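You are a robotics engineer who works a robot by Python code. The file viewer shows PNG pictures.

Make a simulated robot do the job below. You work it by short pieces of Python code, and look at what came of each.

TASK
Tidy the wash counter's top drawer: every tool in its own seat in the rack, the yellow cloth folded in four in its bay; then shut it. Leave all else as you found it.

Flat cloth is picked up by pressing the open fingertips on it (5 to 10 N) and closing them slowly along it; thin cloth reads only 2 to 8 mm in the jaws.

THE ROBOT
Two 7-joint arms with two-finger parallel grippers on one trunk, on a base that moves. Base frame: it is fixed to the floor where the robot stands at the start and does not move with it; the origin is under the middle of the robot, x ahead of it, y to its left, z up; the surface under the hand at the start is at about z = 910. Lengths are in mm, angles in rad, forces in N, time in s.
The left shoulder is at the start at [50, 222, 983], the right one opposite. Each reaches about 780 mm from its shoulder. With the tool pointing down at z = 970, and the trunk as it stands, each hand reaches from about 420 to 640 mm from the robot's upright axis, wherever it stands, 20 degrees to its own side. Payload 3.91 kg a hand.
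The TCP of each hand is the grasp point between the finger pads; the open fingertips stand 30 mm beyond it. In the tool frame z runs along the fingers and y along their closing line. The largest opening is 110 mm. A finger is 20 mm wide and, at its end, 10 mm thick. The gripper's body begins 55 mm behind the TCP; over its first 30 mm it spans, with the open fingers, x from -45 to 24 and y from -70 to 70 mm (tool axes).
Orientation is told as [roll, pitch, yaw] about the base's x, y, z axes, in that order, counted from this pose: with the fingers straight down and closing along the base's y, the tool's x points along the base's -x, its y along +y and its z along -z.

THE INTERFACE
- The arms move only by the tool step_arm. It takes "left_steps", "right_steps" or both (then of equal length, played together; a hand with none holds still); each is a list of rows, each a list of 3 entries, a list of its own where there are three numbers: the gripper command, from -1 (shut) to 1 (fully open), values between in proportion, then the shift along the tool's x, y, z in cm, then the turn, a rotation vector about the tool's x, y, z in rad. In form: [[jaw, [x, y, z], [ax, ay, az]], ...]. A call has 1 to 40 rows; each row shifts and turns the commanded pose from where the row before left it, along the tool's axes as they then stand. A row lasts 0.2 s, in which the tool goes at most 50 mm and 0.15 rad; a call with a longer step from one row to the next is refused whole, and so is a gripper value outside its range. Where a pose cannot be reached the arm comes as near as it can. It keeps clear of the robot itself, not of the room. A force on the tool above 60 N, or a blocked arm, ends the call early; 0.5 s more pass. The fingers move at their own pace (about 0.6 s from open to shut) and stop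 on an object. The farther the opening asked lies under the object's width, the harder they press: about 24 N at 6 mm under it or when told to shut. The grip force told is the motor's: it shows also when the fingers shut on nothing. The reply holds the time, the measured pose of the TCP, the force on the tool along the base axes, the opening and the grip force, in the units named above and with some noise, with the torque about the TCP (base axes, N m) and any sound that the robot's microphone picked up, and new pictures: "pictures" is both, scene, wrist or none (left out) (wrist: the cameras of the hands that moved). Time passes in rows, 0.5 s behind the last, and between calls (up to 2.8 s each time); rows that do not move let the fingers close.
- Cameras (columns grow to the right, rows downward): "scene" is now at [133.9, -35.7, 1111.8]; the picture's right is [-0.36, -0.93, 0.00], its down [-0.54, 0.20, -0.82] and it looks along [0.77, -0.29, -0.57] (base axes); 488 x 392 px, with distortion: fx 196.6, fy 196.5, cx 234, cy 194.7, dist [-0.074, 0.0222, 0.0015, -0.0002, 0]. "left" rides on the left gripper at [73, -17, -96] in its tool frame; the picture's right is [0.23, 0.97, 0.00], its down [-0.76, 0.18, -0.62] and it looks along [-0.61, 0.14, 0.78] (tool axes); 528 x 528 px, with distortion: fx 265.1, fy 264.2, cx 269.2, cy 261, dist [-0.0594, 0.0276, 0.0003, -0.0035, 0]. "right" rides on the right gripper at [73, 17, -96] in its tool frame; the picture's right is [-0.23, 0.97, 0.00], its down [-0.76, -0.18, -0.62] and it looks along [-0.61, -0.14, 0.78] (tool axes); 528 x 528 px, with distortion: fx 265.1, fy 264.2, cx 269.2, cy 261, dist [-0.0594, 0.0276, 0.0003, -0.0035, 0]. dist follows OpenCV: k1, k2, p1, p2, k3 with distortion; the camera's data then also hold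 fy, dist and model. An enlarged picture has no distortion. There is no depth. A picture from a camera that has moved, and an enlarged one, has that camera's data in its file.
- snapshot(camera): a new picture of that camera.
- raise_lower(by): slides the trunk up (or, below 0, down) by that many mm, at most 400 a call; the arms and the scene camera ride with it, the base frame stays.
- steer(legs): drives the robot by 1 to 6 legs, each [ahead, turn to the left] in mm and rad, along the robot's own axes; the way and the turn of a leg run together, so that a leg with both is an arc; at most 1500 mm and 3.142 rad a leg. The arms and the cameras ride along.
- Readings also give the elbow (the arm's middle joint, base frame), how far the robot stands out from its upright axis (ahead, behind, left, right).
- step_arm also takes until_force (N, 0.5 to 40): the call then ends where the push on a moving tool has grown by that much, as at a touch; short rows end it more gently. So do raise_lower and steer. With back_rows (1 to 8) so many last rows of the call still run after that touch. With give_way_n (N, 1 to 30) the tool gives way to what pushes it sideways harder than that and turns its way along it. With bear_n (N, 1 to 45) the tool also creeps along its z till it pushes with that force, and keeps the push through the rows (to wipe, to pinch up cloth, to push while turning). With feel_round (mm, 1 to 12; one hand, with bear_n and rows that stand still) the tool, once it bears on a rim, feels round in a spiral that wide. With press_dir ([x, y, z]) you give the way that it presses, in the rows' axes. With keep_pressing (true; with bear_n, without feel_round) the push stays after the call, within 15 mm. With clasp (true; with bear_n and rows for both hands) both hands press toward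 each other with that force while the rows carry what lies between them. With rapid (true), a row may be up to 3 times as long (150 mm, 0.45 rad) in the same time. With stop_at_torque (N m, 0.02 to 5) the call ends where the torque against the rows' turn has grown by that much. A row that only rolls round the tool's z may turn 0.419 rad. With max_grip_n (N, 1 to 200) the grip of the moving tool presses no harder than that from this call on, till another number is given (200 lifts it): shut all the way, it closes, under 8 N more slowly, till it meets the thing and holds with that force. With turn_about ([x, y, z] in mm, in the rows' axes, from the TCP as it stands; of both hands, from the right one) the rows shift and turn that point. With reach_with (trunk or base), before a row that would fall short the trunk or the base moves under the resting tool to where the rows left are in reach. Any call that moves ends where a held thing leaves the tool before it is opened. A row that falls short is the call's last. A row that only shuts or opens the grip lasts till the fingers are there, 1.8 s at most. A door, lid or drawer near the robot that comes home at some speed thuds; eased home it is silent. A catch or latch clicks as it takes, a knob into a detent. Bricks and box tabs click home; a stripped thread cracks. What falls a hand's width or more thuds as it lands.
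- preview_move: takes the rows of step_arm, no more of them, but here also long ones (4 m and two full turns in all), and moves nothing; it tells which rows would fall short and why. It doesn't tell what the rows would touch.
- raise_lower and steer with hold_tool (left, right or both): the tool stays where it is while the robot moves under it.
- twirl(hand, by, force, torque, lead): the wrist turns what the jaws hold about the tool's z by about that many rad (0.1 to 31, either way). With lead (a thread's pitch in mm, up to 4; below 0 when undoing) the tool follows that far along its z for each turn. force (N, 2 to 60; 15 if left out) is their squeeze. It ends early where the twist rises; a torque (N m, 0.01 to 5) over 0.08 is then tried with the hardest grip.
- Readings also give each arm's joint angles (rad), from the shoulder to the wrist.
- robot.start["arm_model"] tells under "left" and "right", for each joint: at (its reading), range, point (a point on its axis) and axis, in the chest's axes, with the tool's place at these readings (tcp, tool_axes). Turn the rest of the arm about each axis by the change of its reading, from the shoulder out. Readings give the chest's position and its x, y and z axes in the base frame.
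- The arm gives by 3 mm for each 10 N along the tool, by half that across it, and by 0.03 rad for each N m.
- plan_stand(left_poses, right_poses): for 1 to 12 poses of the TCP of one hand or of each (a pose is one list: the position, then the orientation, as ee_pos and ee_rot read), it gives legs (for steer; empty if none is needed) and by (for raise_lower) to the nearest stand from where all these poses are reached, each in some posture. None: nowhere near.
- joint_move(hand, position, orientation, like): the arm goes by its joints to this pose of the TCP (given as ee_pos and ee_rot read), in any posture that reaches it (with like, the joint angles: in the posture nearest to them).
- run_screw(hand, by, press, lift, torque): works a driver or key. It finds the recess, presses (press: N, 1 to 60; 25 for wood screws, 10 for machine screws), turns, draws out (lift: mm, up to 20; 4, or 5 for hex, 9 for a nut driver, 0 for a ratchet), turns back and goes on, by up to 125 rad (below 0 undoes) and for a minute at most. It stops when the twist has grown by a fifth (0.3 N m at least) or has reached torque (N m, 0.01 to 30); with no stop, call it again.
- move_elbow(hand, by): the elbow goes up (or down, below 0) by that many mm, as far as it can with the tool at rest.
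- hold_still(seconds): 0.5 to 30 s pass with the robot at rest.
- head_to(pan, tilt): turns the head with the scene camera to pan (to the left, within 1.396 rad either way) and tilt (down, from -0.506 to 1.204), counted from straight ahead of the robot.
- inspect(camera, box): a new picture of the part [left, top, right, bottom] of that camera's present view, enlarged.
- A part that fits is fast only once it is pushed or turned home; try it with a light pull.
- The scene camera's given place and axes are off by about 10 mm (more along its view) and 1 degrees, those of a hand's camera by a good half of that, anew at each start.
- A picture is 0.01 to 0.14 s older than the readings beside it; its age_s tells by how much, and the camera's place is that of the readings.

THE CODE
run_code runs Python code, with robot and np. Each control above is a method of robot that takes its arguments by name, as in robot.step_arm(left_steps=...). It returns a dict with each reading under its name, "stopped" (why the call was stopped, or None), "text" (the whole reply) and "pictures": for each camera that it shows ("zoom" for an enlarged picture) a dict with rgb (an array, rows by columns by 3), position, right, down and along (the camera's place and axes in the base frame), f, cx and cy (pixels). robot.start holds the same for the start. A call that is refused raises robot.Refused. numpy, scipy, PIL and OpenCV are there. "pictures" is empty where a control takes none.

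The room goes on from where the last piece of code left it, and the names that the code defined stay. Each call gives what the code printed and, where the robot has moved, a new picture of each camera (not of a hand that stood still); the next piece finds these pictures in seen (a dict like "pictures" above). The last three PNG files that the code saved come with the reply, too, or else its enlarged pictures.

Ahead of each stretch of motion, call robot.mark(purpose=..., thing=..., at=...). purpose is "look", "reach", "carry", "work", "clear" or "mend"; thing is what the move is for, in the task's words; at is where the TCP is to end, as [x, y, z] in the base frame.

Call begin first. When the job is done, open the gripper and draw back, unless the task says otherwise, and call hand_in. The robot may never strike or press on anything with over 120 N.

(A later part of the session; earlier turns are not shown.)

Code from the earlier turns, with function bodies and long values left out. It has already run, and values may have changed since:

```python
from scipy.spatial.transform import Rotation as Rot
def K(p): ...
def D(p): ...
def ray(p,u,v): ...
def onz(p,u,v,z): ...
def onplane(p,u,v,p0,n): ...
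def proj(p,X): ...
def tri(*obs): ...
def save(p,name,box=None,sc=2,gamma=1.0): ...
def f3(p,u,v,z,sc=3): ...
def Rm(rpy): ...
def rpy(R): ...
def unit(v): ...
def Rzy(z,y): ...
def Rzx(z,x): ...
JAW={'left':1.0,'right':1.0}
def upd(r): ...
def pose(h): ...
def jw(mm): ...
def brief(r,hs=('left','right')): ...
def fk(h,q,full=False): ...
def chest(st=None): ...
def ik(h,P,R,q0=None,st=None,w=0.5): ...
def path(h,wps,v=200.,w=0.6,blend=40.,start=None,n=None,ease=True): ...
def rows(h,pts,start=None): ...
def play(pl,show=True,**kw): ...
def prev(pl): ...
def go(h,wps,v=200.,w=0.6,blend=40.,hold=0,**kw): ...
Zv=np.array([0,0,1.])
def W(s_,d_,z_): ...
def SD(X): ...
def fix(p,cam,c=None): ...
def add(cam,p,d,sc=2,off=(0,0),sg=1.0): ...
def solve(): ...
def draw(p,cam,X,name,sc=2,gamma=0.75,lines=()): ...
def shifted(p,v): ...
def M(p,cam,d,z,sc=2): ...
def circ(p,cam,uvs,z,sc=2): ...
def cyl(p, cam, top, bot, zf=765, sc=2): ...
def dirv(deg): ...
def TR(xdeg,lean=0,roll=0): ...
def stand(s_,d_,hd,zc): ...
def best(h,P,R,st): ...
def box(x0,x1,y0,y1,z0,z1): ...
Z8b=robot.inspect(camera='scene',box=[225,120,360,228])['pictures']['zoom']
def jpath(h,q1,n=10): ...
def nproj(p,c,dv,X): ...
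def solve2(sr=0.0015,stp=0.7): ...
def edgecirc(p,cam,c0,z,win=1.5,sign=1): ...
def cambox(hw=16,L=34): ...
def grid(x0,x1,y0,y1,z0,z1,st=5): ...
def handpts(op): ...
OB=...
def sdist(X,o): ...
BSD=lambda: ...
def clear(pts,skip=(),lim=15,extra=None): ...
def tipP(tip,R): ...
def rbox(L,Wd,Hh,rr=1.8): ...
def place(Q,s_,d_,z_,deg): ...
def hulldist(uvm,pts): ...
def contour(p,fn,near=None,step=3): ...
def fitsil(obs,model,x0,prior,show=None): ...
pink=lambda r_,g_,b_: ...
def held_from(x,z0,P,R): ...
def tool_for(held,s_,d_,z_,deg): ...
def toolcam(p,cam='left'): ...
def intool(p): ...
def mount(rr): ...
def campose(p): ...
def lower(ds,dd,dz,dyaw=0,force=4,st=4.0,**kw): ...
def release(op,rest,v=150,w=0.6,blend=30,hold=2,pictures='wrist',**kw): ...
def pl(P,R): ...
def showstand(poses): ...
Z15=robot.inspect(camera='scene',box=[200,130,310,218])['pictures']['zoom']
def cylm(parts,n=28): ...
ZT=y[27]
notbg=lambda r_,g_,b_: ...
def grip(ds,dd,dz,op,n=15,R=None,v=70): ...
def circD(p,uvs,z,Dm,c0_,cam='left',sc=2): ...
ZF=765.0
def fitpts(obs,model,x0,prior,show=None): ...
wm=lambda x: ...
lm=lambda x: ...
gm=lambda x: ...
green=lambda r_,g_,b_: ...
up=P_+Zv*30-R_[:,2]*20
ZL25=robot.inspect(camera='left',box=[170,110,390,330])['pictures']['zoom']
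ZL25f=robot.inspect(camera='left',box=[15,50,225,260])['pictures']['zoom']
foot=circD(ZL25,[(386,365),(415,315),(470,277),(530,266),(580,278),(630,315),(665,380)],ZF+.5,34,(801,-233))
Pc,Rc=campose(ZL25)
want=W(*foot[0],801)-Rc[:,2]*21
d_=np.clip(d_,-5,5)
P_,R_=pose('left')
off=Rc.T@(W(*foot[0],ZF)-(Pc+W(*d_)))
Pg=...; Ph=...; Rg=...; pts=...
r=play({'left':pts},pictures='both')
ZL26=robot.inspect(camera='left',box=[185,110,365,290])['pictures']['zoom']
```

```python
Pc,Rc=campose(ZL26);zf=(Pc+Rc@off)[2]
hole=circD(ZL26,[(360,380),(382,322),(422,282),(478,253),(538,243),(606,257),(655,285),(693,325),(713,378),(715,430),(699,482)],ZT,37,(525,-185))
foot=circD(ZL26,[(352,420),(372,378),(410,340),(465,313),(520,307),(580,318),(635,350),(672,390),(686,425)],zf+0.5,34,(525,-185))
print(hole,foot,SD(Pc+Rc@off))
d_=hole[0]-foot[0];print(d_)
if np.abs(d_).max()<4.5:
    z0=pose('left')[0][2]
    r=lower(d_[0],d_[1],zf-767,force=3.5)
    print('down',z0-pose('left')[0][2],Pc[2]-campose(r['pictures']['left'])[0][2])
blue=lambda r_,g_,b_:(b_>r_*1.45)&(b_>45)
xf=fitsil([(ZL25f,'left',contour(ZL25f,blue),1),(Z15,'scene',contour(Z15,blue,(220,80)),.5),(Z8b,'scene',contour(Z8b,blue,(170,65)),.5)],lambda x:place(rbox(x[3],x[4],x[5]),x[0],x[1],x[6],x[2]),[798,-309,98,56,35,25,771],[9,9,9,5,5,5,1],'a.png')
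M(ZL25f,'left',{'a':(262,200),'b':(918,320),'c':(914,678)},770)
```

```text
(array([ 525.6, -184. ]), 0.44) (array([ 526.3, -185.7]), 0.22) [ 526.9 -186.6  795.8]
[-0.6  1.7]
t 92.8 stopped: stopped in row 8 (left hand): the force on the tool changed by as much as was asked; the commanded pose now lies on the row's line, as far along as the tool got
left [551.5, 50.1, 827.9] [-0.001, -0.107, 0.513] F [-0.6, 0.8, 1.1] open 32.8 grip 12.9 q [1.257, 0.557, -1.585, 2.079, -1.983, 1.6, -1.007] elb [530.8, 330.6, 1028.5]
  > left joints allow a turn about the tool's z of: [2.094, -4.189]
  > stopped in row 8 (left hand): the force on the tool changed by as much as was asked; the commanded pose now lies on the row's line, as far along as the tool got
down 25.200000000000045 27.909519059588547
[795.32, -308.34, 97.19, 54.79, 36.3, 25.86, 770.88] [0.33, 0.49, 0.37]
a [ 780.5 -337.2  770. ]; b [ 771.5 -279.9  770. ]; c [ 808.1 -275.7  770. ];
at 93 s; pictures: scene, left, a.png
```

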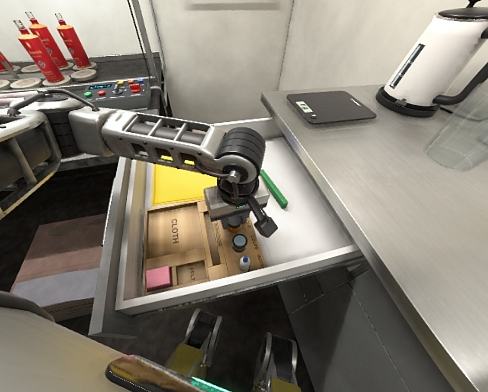

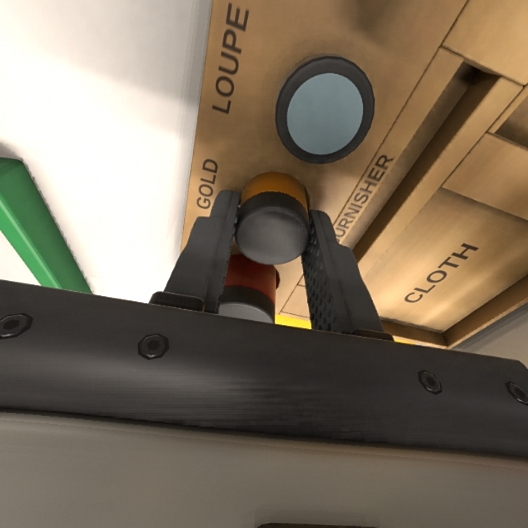

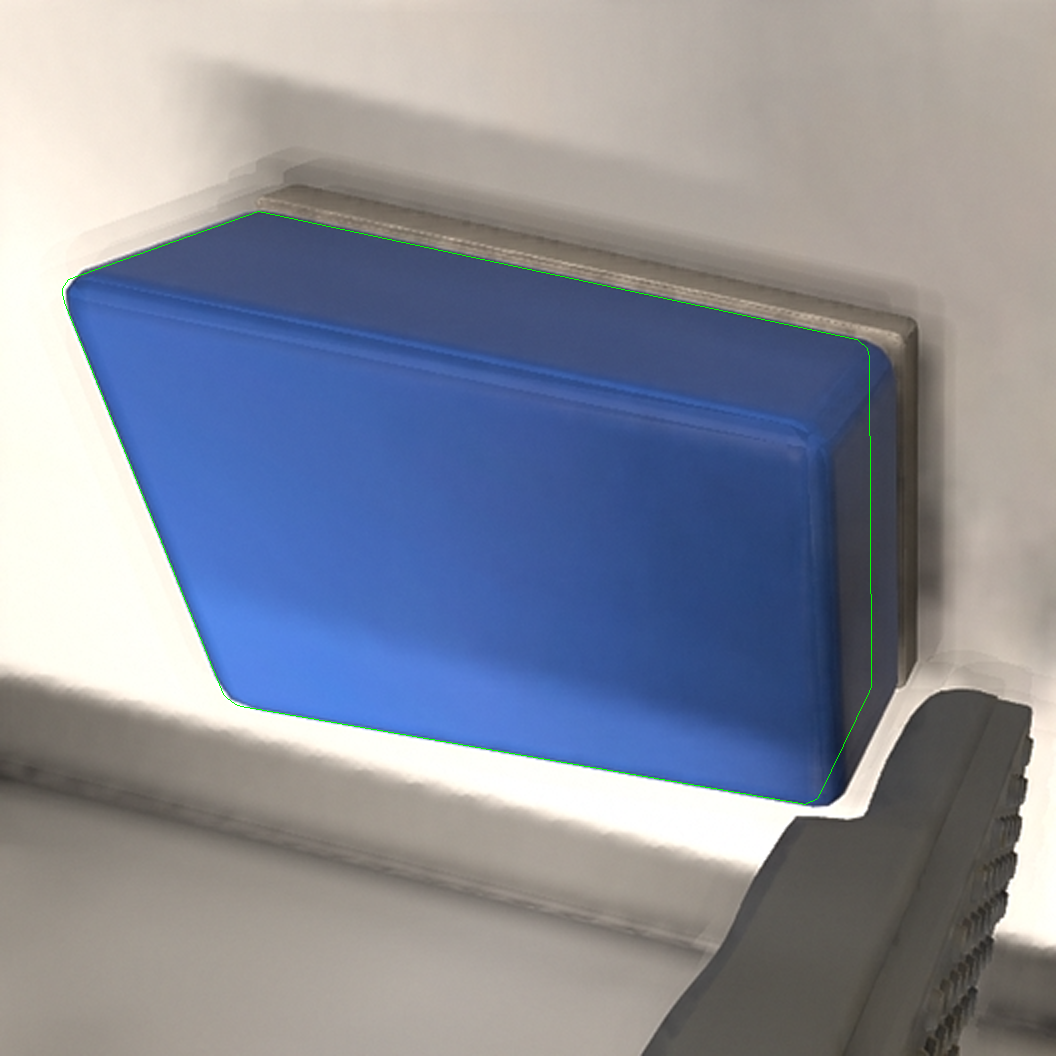

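```python
OB['gold2']=('c',524.9,-185,17,816);OB['felt']=('b',773,817,-339,-277,765,798)
P_,R_=pose('left');up=P_+Zv*42
robot.mark(purpose='clear',thing='gold jar',at=up.tolist())
r=release(42,[(up,None,None)],pictures='none')
Rg=TR(190.6,0,9);bx=dirv(10.6);by=dirv(100.6)
Pg=tipP(W(621.2,-319.6,779.5)+bx*14+by*3,Rg);pre=Pg-Rg[:,2]*32
pts=path('left',[(pre+W(-20,25,28),Rg,jw(34)),(pre,Rg,jw(34))],v=160,w=0.62,blend=25)
print(clear(pts),clear([(Pg,Rg,jw(32))],skip=('burn',)));prev({'left':pts})
robot.mark(purpose='reach',thing='burnisher',at=Pg.tolist())
r=play({'left':pts},pictures='wrist')
L27=r['pictures']['left'];ZL27=robot.inspect(camera='left',box=[110,0,450,340])['pictures']['zoom']
xb2=fitsil([(ZL27,'left',contour(ZL27,green),1)],lambda x:place(rbox(x[3],x[4],x[5]),x[0],x[1],ZF,x[2]),[621.2,-319.6,10.6,134.2,13,26],[9,9,9,1,2,0.3],'a.png')
print(SD(pose('left')[0]),SD(campose(ZL27)[0]),SD(pre))
```

```text
t 94.5 stopped: None
left [551.0, 52.3, 869.5] [-0.003, -0.107, 0.513] F [-0.4, 0.4, -0.3] open 42.2 grip 0.1 q [1.33, 0.564, -1.513, 2.121, -1.873, 1.67, -0.997] elb [532.0, 328.0, 1047.9]
  > left joints allow a turn about the tool's z of: [2.094, -4.014]
{} {('tip', 'floor'): 9.9, ('body', 'counter'): 14.3}
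7 rows: every row is in reach
t 96.3 stopped: None
left [703.5, -12.5, 839.6] [-0.152, 0.005, 0.619] F [0.7, -0.2, 0.5] open 33.8 grip 0.0 q [1.295, 0.335, -1.443, 1.407, -1.859, 1.41, -1.374] elb [547.7, 264.0, 1037.8]
  > left joints allow a turn about the tool's z of: [1.571, -4.887]
[620.0, -318.52, 10.55, 134.68, 13.75, 26.03] [0.27]
[ 633.9 -305.3  839.6] [ 633.6 -306.5  839.9] [ 632.6 -304.5  840.7]
at 96 s; pictures: scene, left, a.png
```

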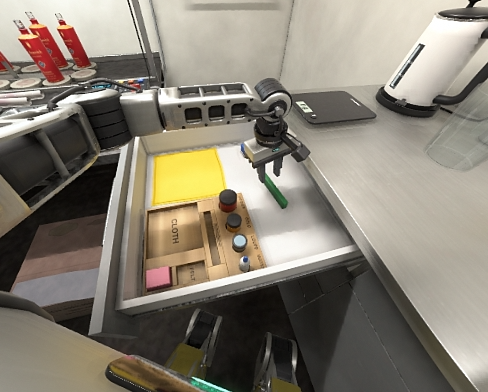

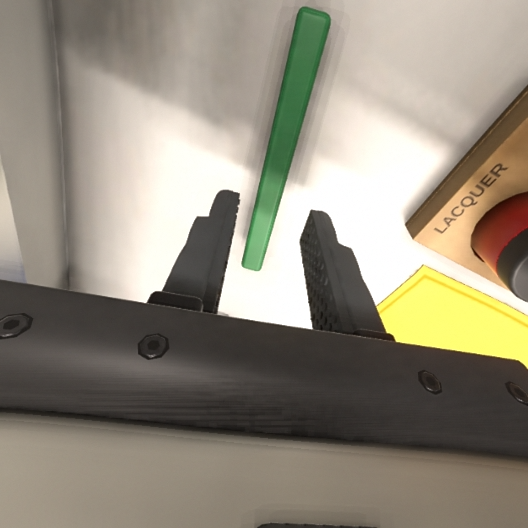

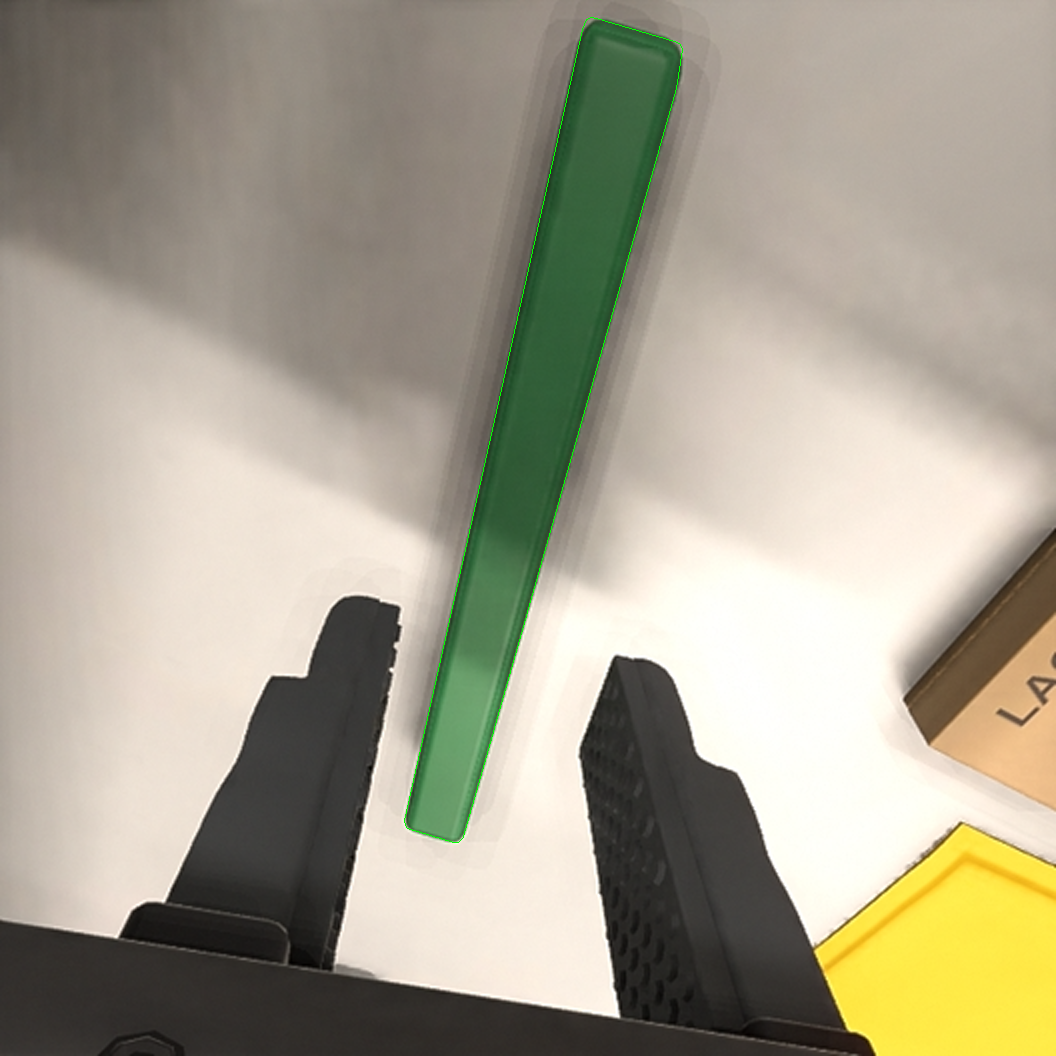

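```python
Pc,Rc=campose(ZL27);Pgt=tipP(W(xb2[0],xb2[1],779.5)+bx*12+by*2.5,Rg);d_=SD(Pgt-Pc);print(d_)
r=grip(*d_,26,n=20,R=Rg)
ZL28=robot.inspect(camera='left',box=[110,0,450,340])['pictures']['zoom']
def barm(x):
    Q=rbox(134.7,14,26)@Rot.from_euler('xy',[-x[4],x[5]],degrees=True).as_matrix().T
    return place(Q,x[0],x[1],x[3],x[2])
xb3=fitsil([(ZL28,'left',contour(ZL28,green),1)],barm,[620,-318,10.6,766,9,0],[9,9,9,1,3,1],'a.png')
print(SD(campose(ZL28)[0]))
```

```text
[ -3.1  -2.8 -30.7]
t 98.1 stopped: None
left [701.1, -17.9, 809.1] [-0.156, -0.001, 0.617] F [-0.1, 0.5, 1.6] open 12.9 grip 19.4 q [1.248, 0.314, -1.475, 1.372, -1.902, 1.351, -1.374] elb [547.7, 259.5, 1019.4]
  > left joints allow a turn about the tool's z of: [1.571, -4.887]
[619.15, -316.82, 10.25, 766.46, 4.79, 3.63] [0.23]
[ 630.1 -310.   809.1]
at 98 s; pictures: scene, left, a.png
```

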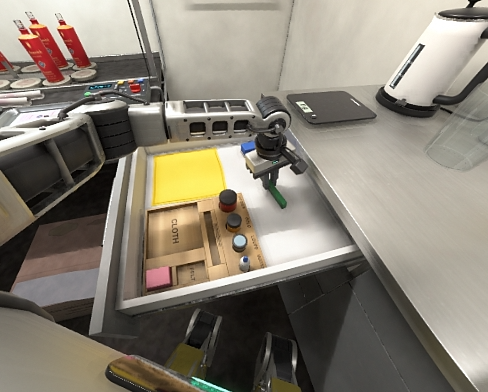

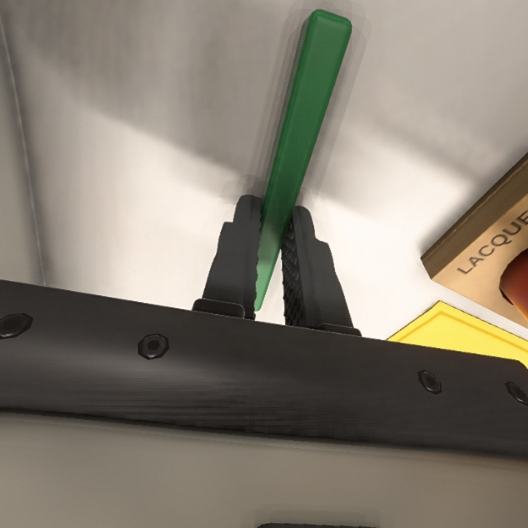

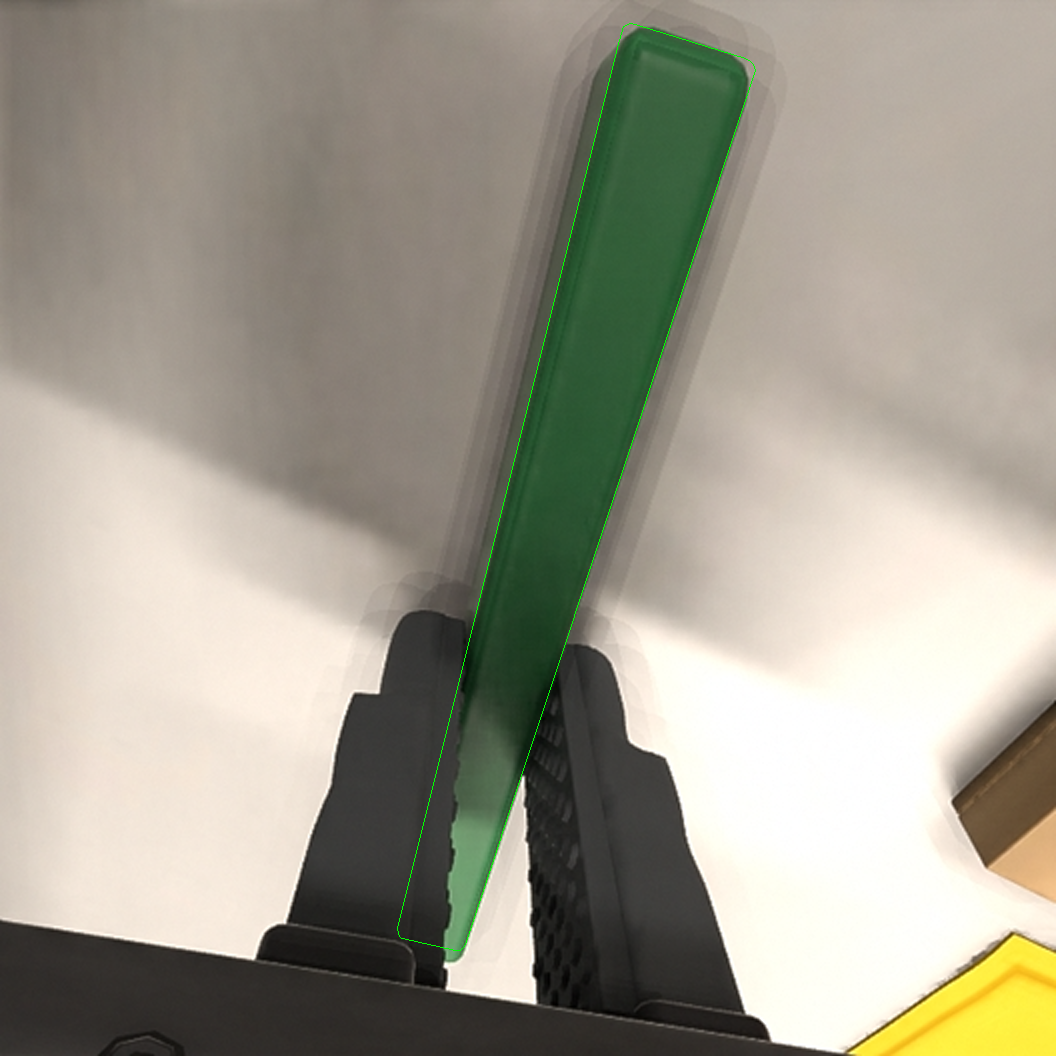

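```python
OB.pop('burn')
off=np.array([12.,0,44.]);held=grid(-67,67,-7,7,-26,0,7)+off
Pg,Rg=pose('left');Rh=TR(180);Ph=W(510.7,-130,794)-Rh@off
pts=path('left',[(Pg+W(-10,22,68),None,-1),(Ph+W(10,-6,46),Rh,-1),(Ph,Rh,-1)],v=160,w=0.5,blend=22)
print(clear(pts,extra=held));prev({'left':pts})
robot.mark(purpose='carry',thing='burnisher',at=(Ph-Zv*22).tolist())
r=play({'left':pts},pictures='both')
ZL29=robot.inspect(camera='left',box=[120,0,440,320])['pictures']['zoom'];save(ZL29,'a.png',sc=2,gamma=0.7)
Z29=robot.inspect(camera='scene',box=[170,190,270,280])['pictures']['zoom'];save(Z29,'b.png',sc=2,gamma=0.7)
```

```text
{('held', 'floor'): 14.9, ('held', 'rack'): 7.5}
11 rows: every row is in reach
t 100.7 stopped: None
left [529.6, 102.7, 836.0] [-0.001, -0.003, 0.432] F [-0.3, 0.6, -0.1] open 12.9 grip 19.5 q [1.223, 0.785, -1.525, 2.22, -1.89, 1.56, -1.185] elb [496.4, 387.6, 1037.4]
  > left joints allow a turn about the tool's z of: [1.745, -4.363]
at 101 s; pictures: scene, left, a.png, b.png
```

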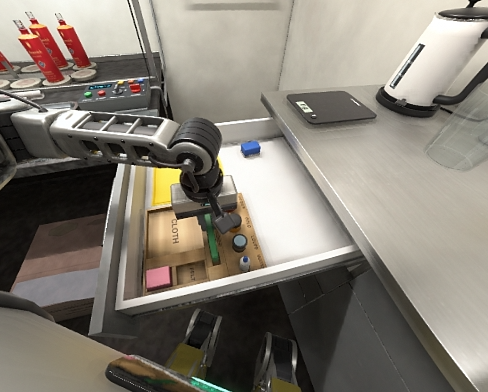

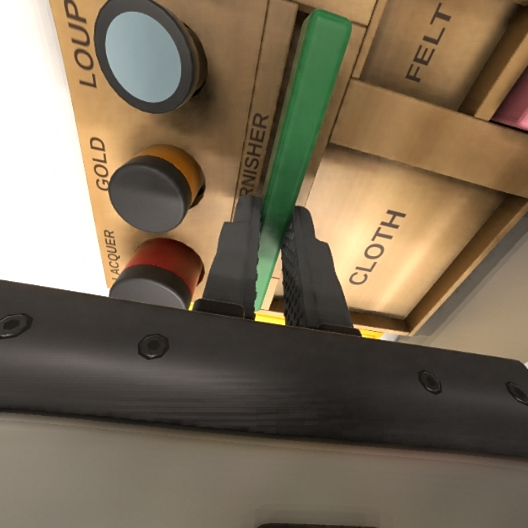

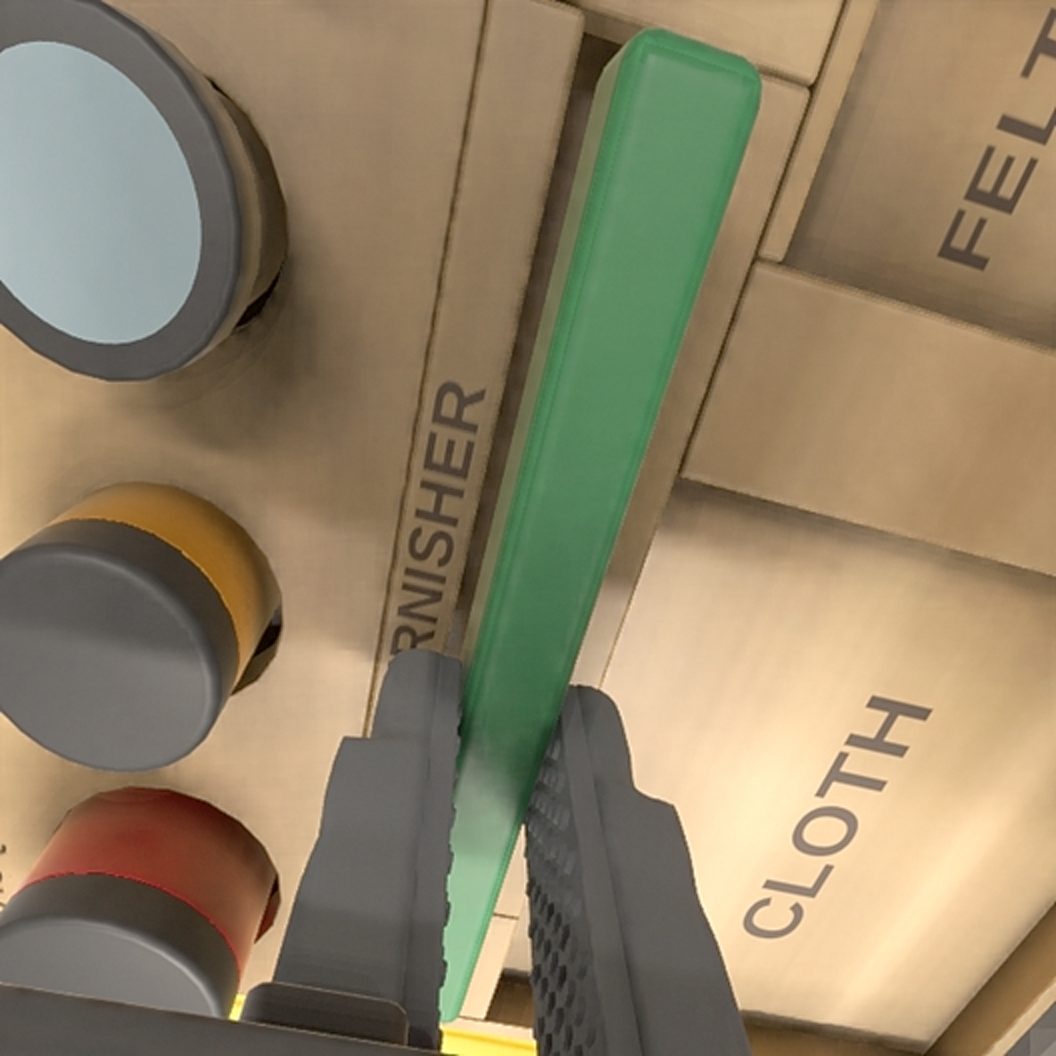

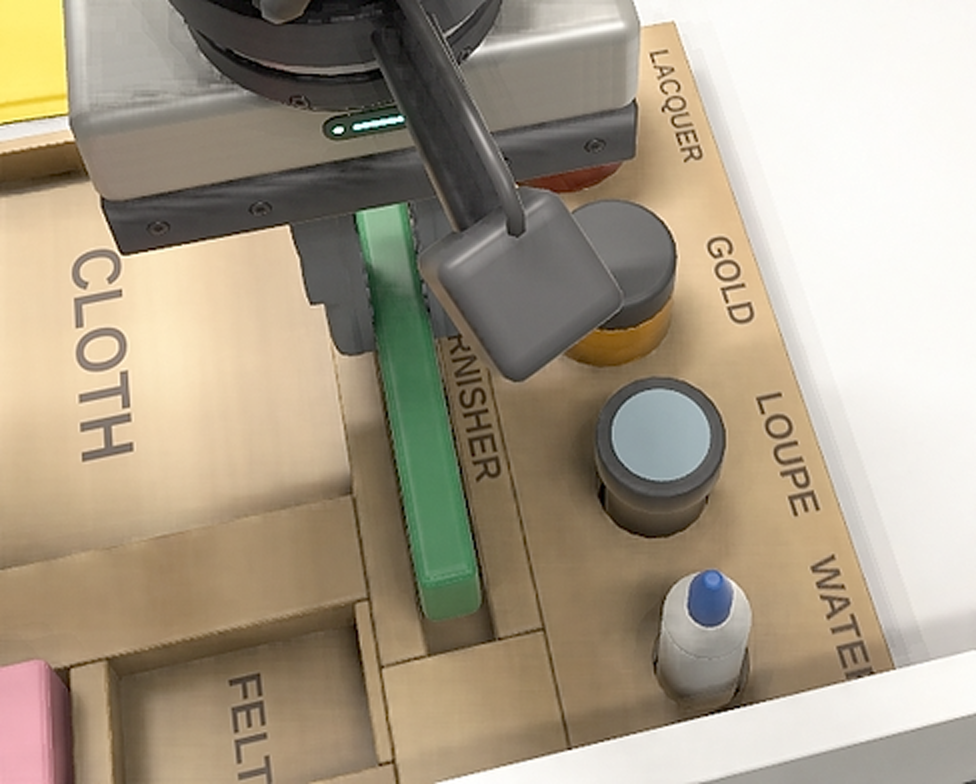

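```python
Pc,Rc=campose(ZL29);print(SD(Pc+Rc@off))
def barm(x):
    Q=rbox(134.7,14,26,2.2)@Rot.from_euler('xy',[-x[4],x[5]],degrees=True).as_matrix().T
    return place(Q,x[0],x[1],x[3],x[2])
o1=(ZL29,'left',[(596,92),(565,212),(518,412),(478,590),(660,31),(700,45),(742,59),(760,103),(703,272),(640,470),(565,690),(520,843),(465,1005),(452,1022)],1)
o2=(Z29,'scene',[(359,225),(383,370),(419,590),(437,620),(468,615),(481,595),(460,470),(437,340),(411,215)],1)
x1=fitpts([o1],barm,[510.7,-130,0,793,0,0],[9,9,9,.5,1,.5],'a.png')
x2=fitpts([o2],barm,[510.7,-130,0,793,0,0],[9,9,9,.3,.5,.3])
M(ZL29,'left',{'slot3':(584,12),'sideB':(497,440),'j5':(810,89),'bay_nb':(681,478),'j3':(517,918),'sideF':(607,680)},ZT)
M(Z29,'scene',{'slot3':(496,639),'slot4':(428,654),'j4':(542,630),'j5':(384,666),'bay_nb':(353,495)},ZT)
```

```text
[ 512.7 -129.8  791.5]
[513.69, -130.19, -0.23, 792.98, 3.15, 0.08] [0.29]
[512.98, -129.89, -0.04, 793.01, -0.13, 0.0] [0.48]
slot3 [ 442.5 -138.5  785.2]; sideB [ 488.7 -137.6  785.2]; j5 [ 442.5 -110.1  785.2]; bay_nb [ 487.4 -109.   785.2]; j3 [ 580.3 -110.8  785.2]; sideF [ 521.9 -109.4  785.2]; 
slot3 [ 441.9 -137.9  785.2]; slot4 [ 442.1 -121.4  785.2]; j4 [ 441.4 -149.2  785.2]; j5 [ 441.7 -110.7  785.2]; bay_nb [ 486.1 -109.6  785.2];
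at 101 s; pictures: a.png
```

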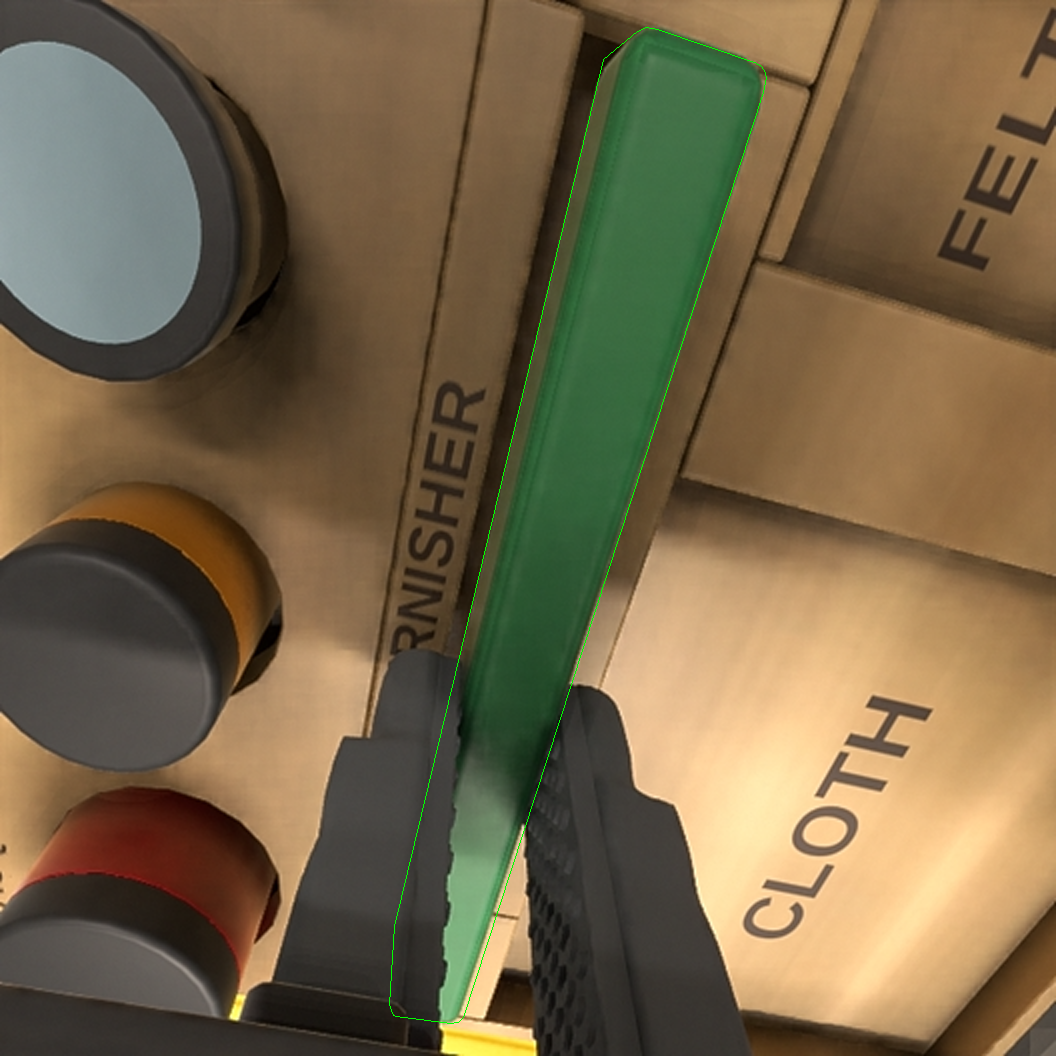

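```python
z0=pose('left')[0][2]
P,R=pose('left');P2=P+W(-2.2,0.25,0)
pts=[(P2-Zv*dz,R,-1.0) for dz in (1.5,4,7.5,11,14.5,18,21.5,25)]
r=play({'left':pts},until_force=4,pictures='both')
print('down',z0-pose('left')[0][2],Pc[2]-campose(r['pictures']['left'])[0][2])
Z30=robot.inspect(camera='scene',box=[170,190,270,280])['pictures']['zoom'];save(Z30,'b.png',sc=2,gamma=0.7)
```

```text
t 103.0 stopped: stopped in row 8 (left hand): the force on the tool changed by as much as was asked; the commanded pose now lies on the row's line, as far along as the tool got
left [528.0, 101.9, 817.8] [-0.001, -0.003, 0.432] F [0.8, 0.2, 0.6] open 12.9 grip 19.2 q [1.185, 0.777, -1.553, 2.201, -1.944, 1.531, -1.187] elb [494.3, 387.4, 1027.3]
  > left joints allow a turn about the tool's z of: [1.92, -4.363]
  > stopped in row 8 (left hand): the force on the tool changed by as much as was asked; the commanded pose now lies on the row's line, as far along as the tool got
down 18.200000000000045 17.857018667144757
at 103 s; pictures: scene, left, b.png
```

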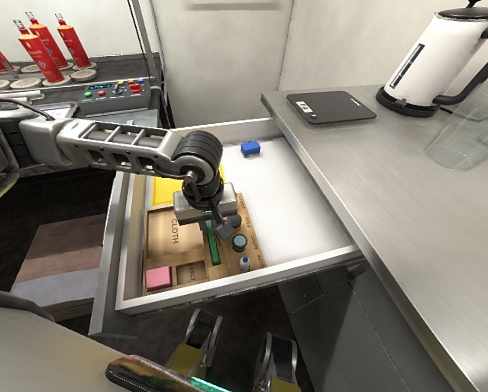

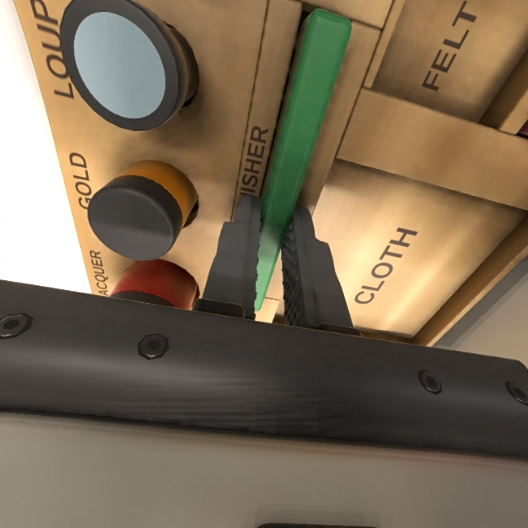

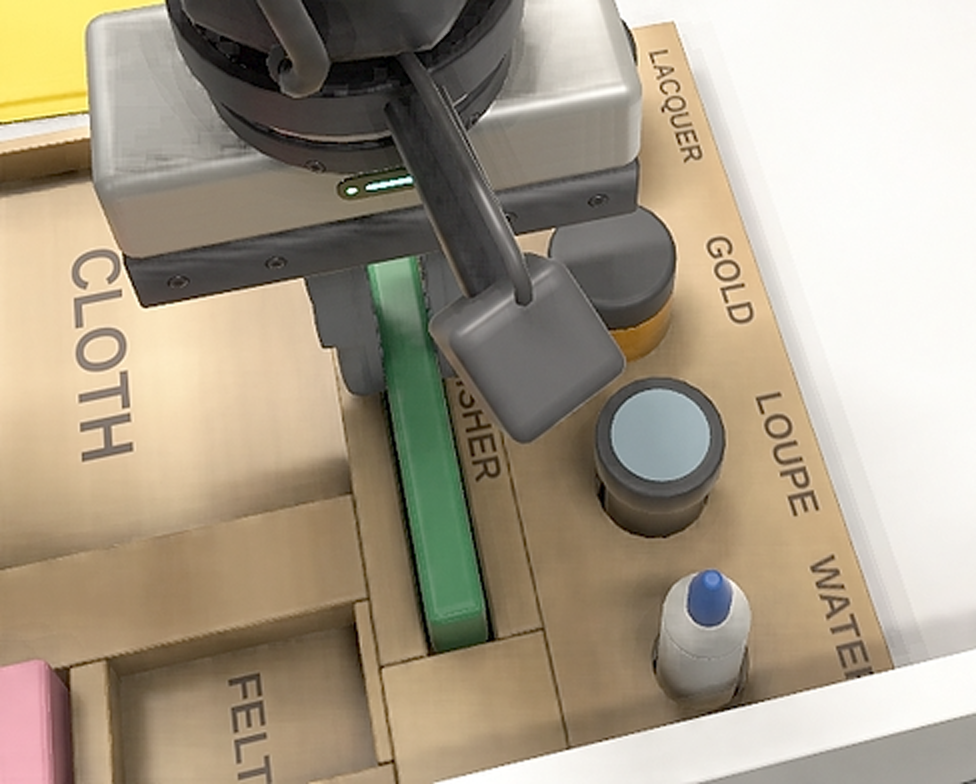

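```python
OB['burn2']=('b',443,578,-137,-123,770,797)
P_,R_=pose('left');up=P_+Zv*48
robot.mark(purpose='clear',thing='burnisher',at=up.tolist())
JAW['left']=jw(21)
pts=[(P_+Zv*0.7,R_,jw(21))]*2+path('left',[(up,None,None)],v=150,start=(P_+Zv*0.7,R_))
r=play({'left':pts},pictures='none')
Rg=TR(277.2,-18);Pg=tipP(W(795.3,-309.5,783.5),Rg);pre=Pg-Rg[:,2]*32
pts=path('left',[(pre+W(-50,30,30),Rg,jw(54)),(pre,Rg,jw(54))],v=190,w=0.68,blend=30)
print(clear(pts),clear([(Pg,Rg,jw(50))],skip=('felt',)));prev({'left':pts})
robot.mark(purpose='reach',thing='felt',at=Pg.tolist())
r=play({'left':pts},pictures='both')
ZL31=robot.inspect(camera='left',box=[170,90,390,310])['pictures']['zoom']
blue=lambda r_,g_,b_:(b_>r_*1.3)&(b_>45)
xf2=fitsil([(ZL31,'left',contour(ZL31,blue),1)],lambda x:place(rbox(x[3],x[4],x[5],2.2),x[0],x[1],771,x[2]),[795.3,-308.3,97.2,56,36,26],[9,9,9,1,1,0.5],'a.png')
print(SD(pose('left')[0]),SD(campose(ZL31)[0]),SD(pre))
Z31=robot.inspect(camera='scene',box=[130,185,280,305])['pictures']['zoom'];save(Z31,'b.png',sc=2,gamma=0.8)
```

```text
t 104.7 stopped: None
left [527.9, 102.3, 863.8] [-0.001, -0.003, 0.432] F [-0.3, 0.3, 0.2] open 21.2 grip 0.1 q [1.271, 0.785, -1.475, 2.255, -1.812, 1.614, -1.164] elb [497.9, 387.2, 1043.9]
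  > left joints allow a turn about the tool's z of: [1.745, -4.189]
{('tip', 'lacq2'): 14.5, ('tip', 'felt'): 13.1} {('tip', 'floor'): 14.9}
16 rows: every row is in reach
t 108.3 stopped: None
left [841.9, 64.1, 843.8] [0.001, 0.313, 2.124] F [0.2, 0.1, -0.6] open 54.0 grip 0.0 q [1.295, 0.264, -1.237, 0.75, -1.789, 1.271, -0.503] elb [555.4, 245.7, 1038.0]
  > left joints allow a turn about the tool's z of: [2.443, -3.491]
[793.45, -305.74, 96.95, 56.46, 36.48, 26.01] [0.49]
[ 791.7 -293.5  843.8] [ 793.5 -294.   843.6] [ 792.9 -290.5  842.5]
at 108 s; pictures: scene, left, a.png, b.png
```

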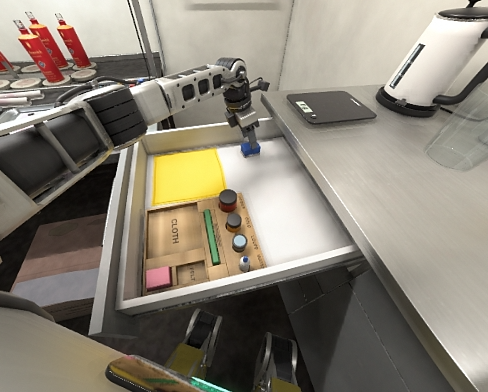

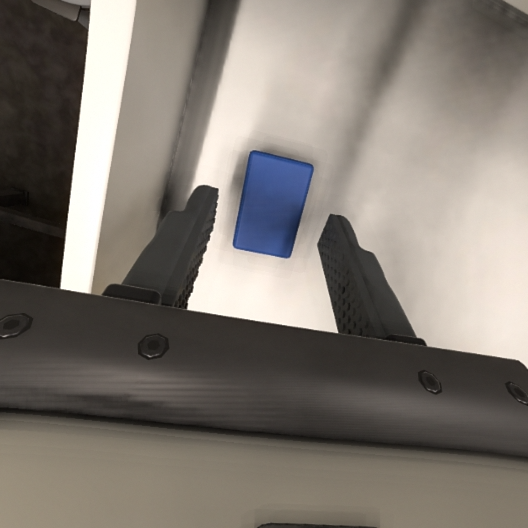

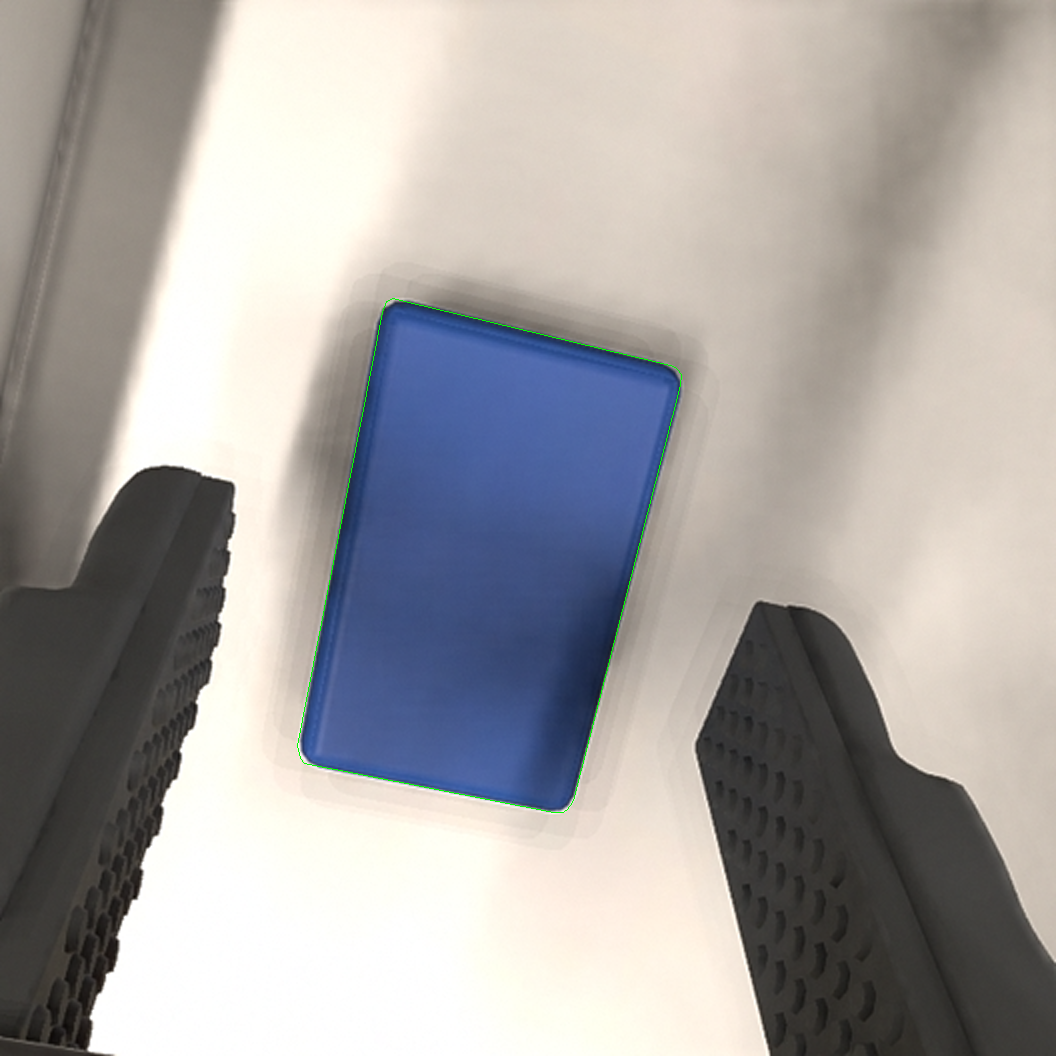

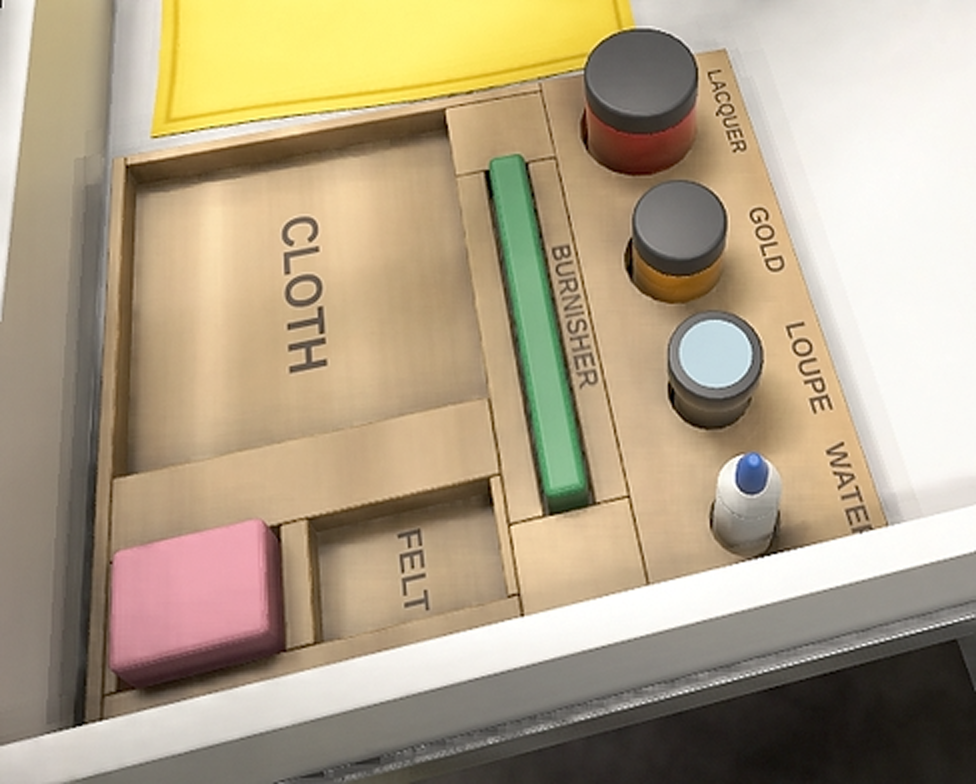

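```python
Pc,Rc=campose(ZL31);Rg=TR(277,-18);Pgt=tipP(W(xf2[0],xf2[1]-1,784),Rg);d_=SD(Pgt-Pc);print(d_)
r=grip(*d_,47,n=18,R=Rg)
OB.pop('felt')
ZL32=robot.inspect(camera='left',box=[170,100,390,320])['pictures']['zoom']
xf3=fitsil([(ZL32,'left',contour(ZL32,blue),1)],lambda x:place(rbox(x[3],x[4],x[5],2.2),x[0],x[1],x[6],x[2]),[793.5,-306,97,56.3,36.3,26,771],[9,9,9,.3,.3,0.1,1],'a.png')
Pc,Rc=campose(ZL32);Pg,Rg=pose('left')
HELD=held_from(xf3,xf3[6]-6,Pc,Rc);HELD[0][1]*=0.3;print(HELD[0])
Ph,Rh=tool_for(HELD,439.6,-76.4,795,90)
held=rbox(56,36,32)@HELD[1].T+HELD[0]
pts=path('left',[(Pg+W(-15,22,50),None,-1),(tool_for(HELD,660,-130,835,90)[0],Rh,-1),(Ph+W(22,0,24),Rh,-1),(Ph,Rh,-1)],v=190,blend=35)
print(clear(pts,extra=held));prev({'left':pts})
for zc in (1112,1150,1180): print(zc,ik('left',Ph-Zv*25,Rh,[1.2,1,-1.5,2.4,-2,1.2,0.3],(197.1,-4.2,-0.091,zc))[:3],ik('left',Ph,Rh,[1.2,1,-1.5,2.4,-2,1.2,0.3],(197.1,-4.2,-0.091,zc))[:3])
```

```text
[ -1.2  -3.5 -31.1]
t 110.1 stopped: None
left [842.9, 61.3, 812.5] [0.001, 0.319, 2.125] F [-0.3, -0.5, 0.0] open 35.2 grip 16.4 q [1.255, 0.225, -1.244, 0.672, -1.791, 1.208, -0.55] elb [547.8, 234.8, 1024.5]
  > left joints allow a turn about the tool's z of: [2.443, -3.491]
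[793.3, -306.83, 97.14, 56.33, 36.67, 26.0, 771.54] [0.68]
[-6.   0.1 47.1]
{('held', 'rubber'): 11.8, ('held', 'rack'): 8.5}
15 rows: left hand would fall short: row 12, 13, 14 (row 12: joint 4 at its end (1 is at the shoulder); short by 17.0 mm and 0.0 rad; the last pose is in reach with the trunk moved by 100.0 mm; with reach_with the robot looks for a place from which the rows are in reach)
1112 (array([ 0.6,  1.1, -1.2,  2.5, -2.2,  1.3,  0.2]), np.float64(29.978128994423987), np.float64(0.11233023166283308)) (array([ 0.8,  1.1, -1.2,  2.5, -2. ,  1.4,  0.3]), np.float64(36.54139697211423), np.float64(0.15268453911524008))
1150 (array([ 0.5,  1.1, -1.3,  2.5, -2.4,  1.2,  0.3]), np.float64(14.6300707377989), np.float64(0.042780196321091896)) (array([ 0.5,  1.1, -1.2,  2.5, -2.3,  1.3,  0.3]), np.float64(25.545554419369676), np.float64(0.08892212463322564))
1180 (array([ 0.8,  1.1, -1.7,  2.5, -2.6,  1.1,  0.5]), np.float64(0.0012494867589787368), np.float64(1.0784778715980312e-05)) (array([ 0.5,  1.1, -1.4,  2.5, -2.5,  1.2,  0.3]), np.float64(12.038296420613392), np.float64(0.0338426580357052))
at 110 s; pictures: scene, left, a.png
```

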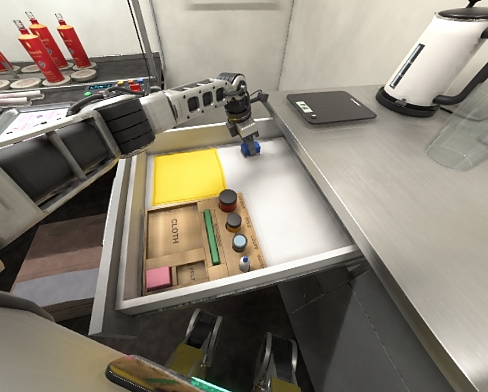

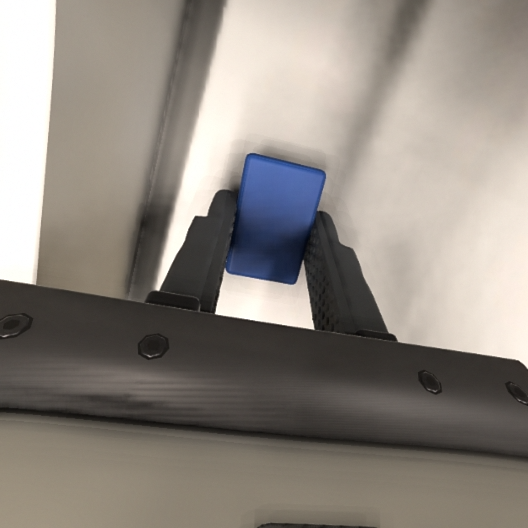

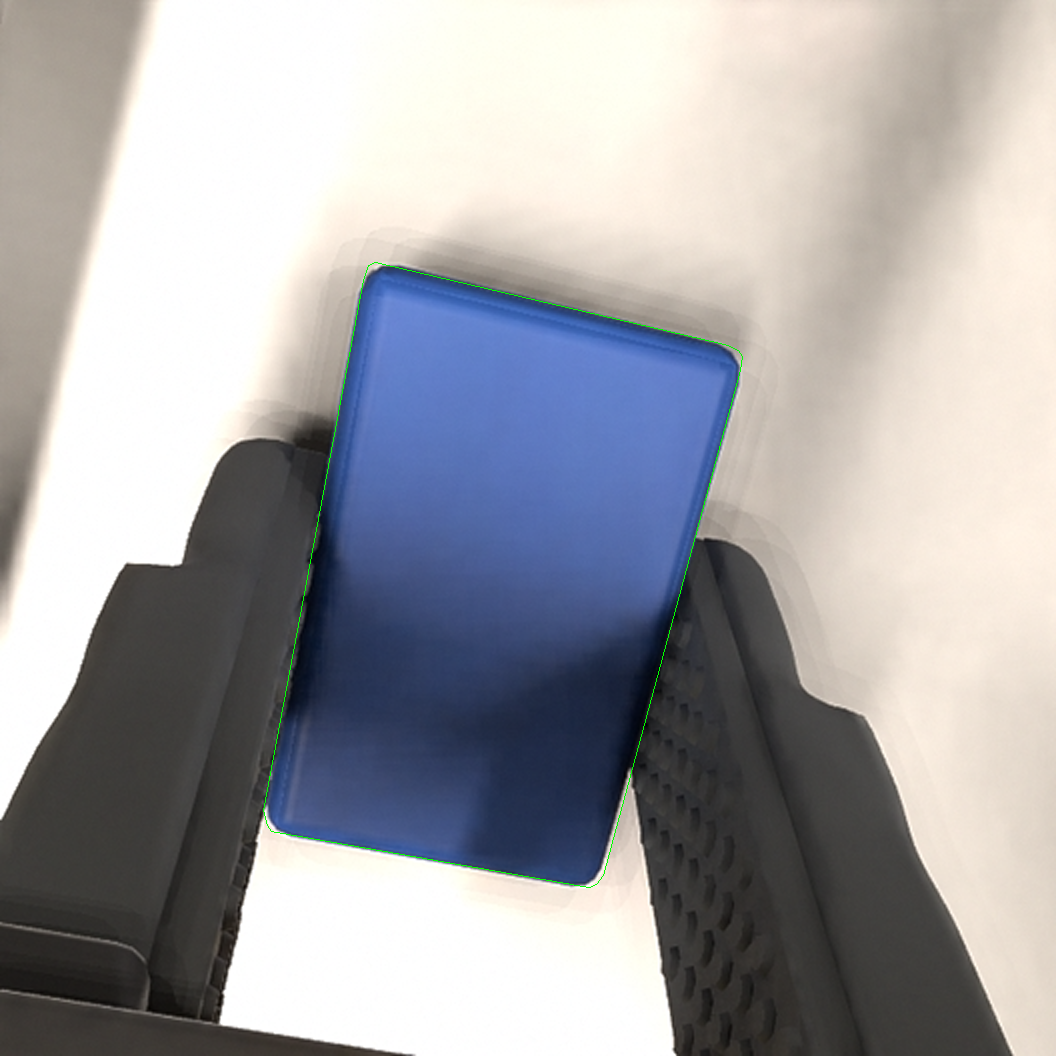

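```python
robot.mark(purpose='carry',thing='felt',at=(Ph-Zv*25).tolist())
r=upd(robot.raise_lower(by=100));brief(r,('left',));print(r['chest position'])
pts=path('left',[(tool_for(HELD,640,-150,852,90)[0],Rh,-1),(Ph+W(22,0,24),Rh,-1),(Ph,Rh,-1)],v=190,blend=35)
print(clear(pts,extra=held));t_=robot.preview_move(left_steps=rows('left',pts))['text'];print(t_)
if 'every row' in t_:
    r=play({'left':pts},pictures='both')
    ZL33=robot.inspect(camera='left',box=[150,80,410,340])['pictures']['zoom'];save(ZL33,'a.png',sc=2,gamma=0.7)
```

```text
t 112.0 stopped: None
left [842.8, 61.3, 911.1] [0.003, 0.319, 2.125] F [0.4, 0.9, -0.9] open 34.9 grip 15.9 q [1.262, 0.229, -1.269, 0.675, -1.768, 1.199, -0.546] elb [553.2, 236.4, 1127.0]
[197.9, -4.0, 1210.9]
{('held', 'rubber'): 11.8, ('held', 'rack'): 8.5}
every row is in reach
t 115.1 stopped: None
left [426.2, 121.7, 841.6] [-0.004, 0.321, 2.003] F [-0.5, 0.2, 0.6] open 34.9 grip 16.2 q [0.565, 1.082, -1.506, 2.454, -2.646, 1.133, 0.422] elb [376.3, 456.3, 1077.6]
  > left joints allow a turn about the tool's z of: [4.014, -3.665]
at 115 s; pictures: scene, right, left, a.png
```

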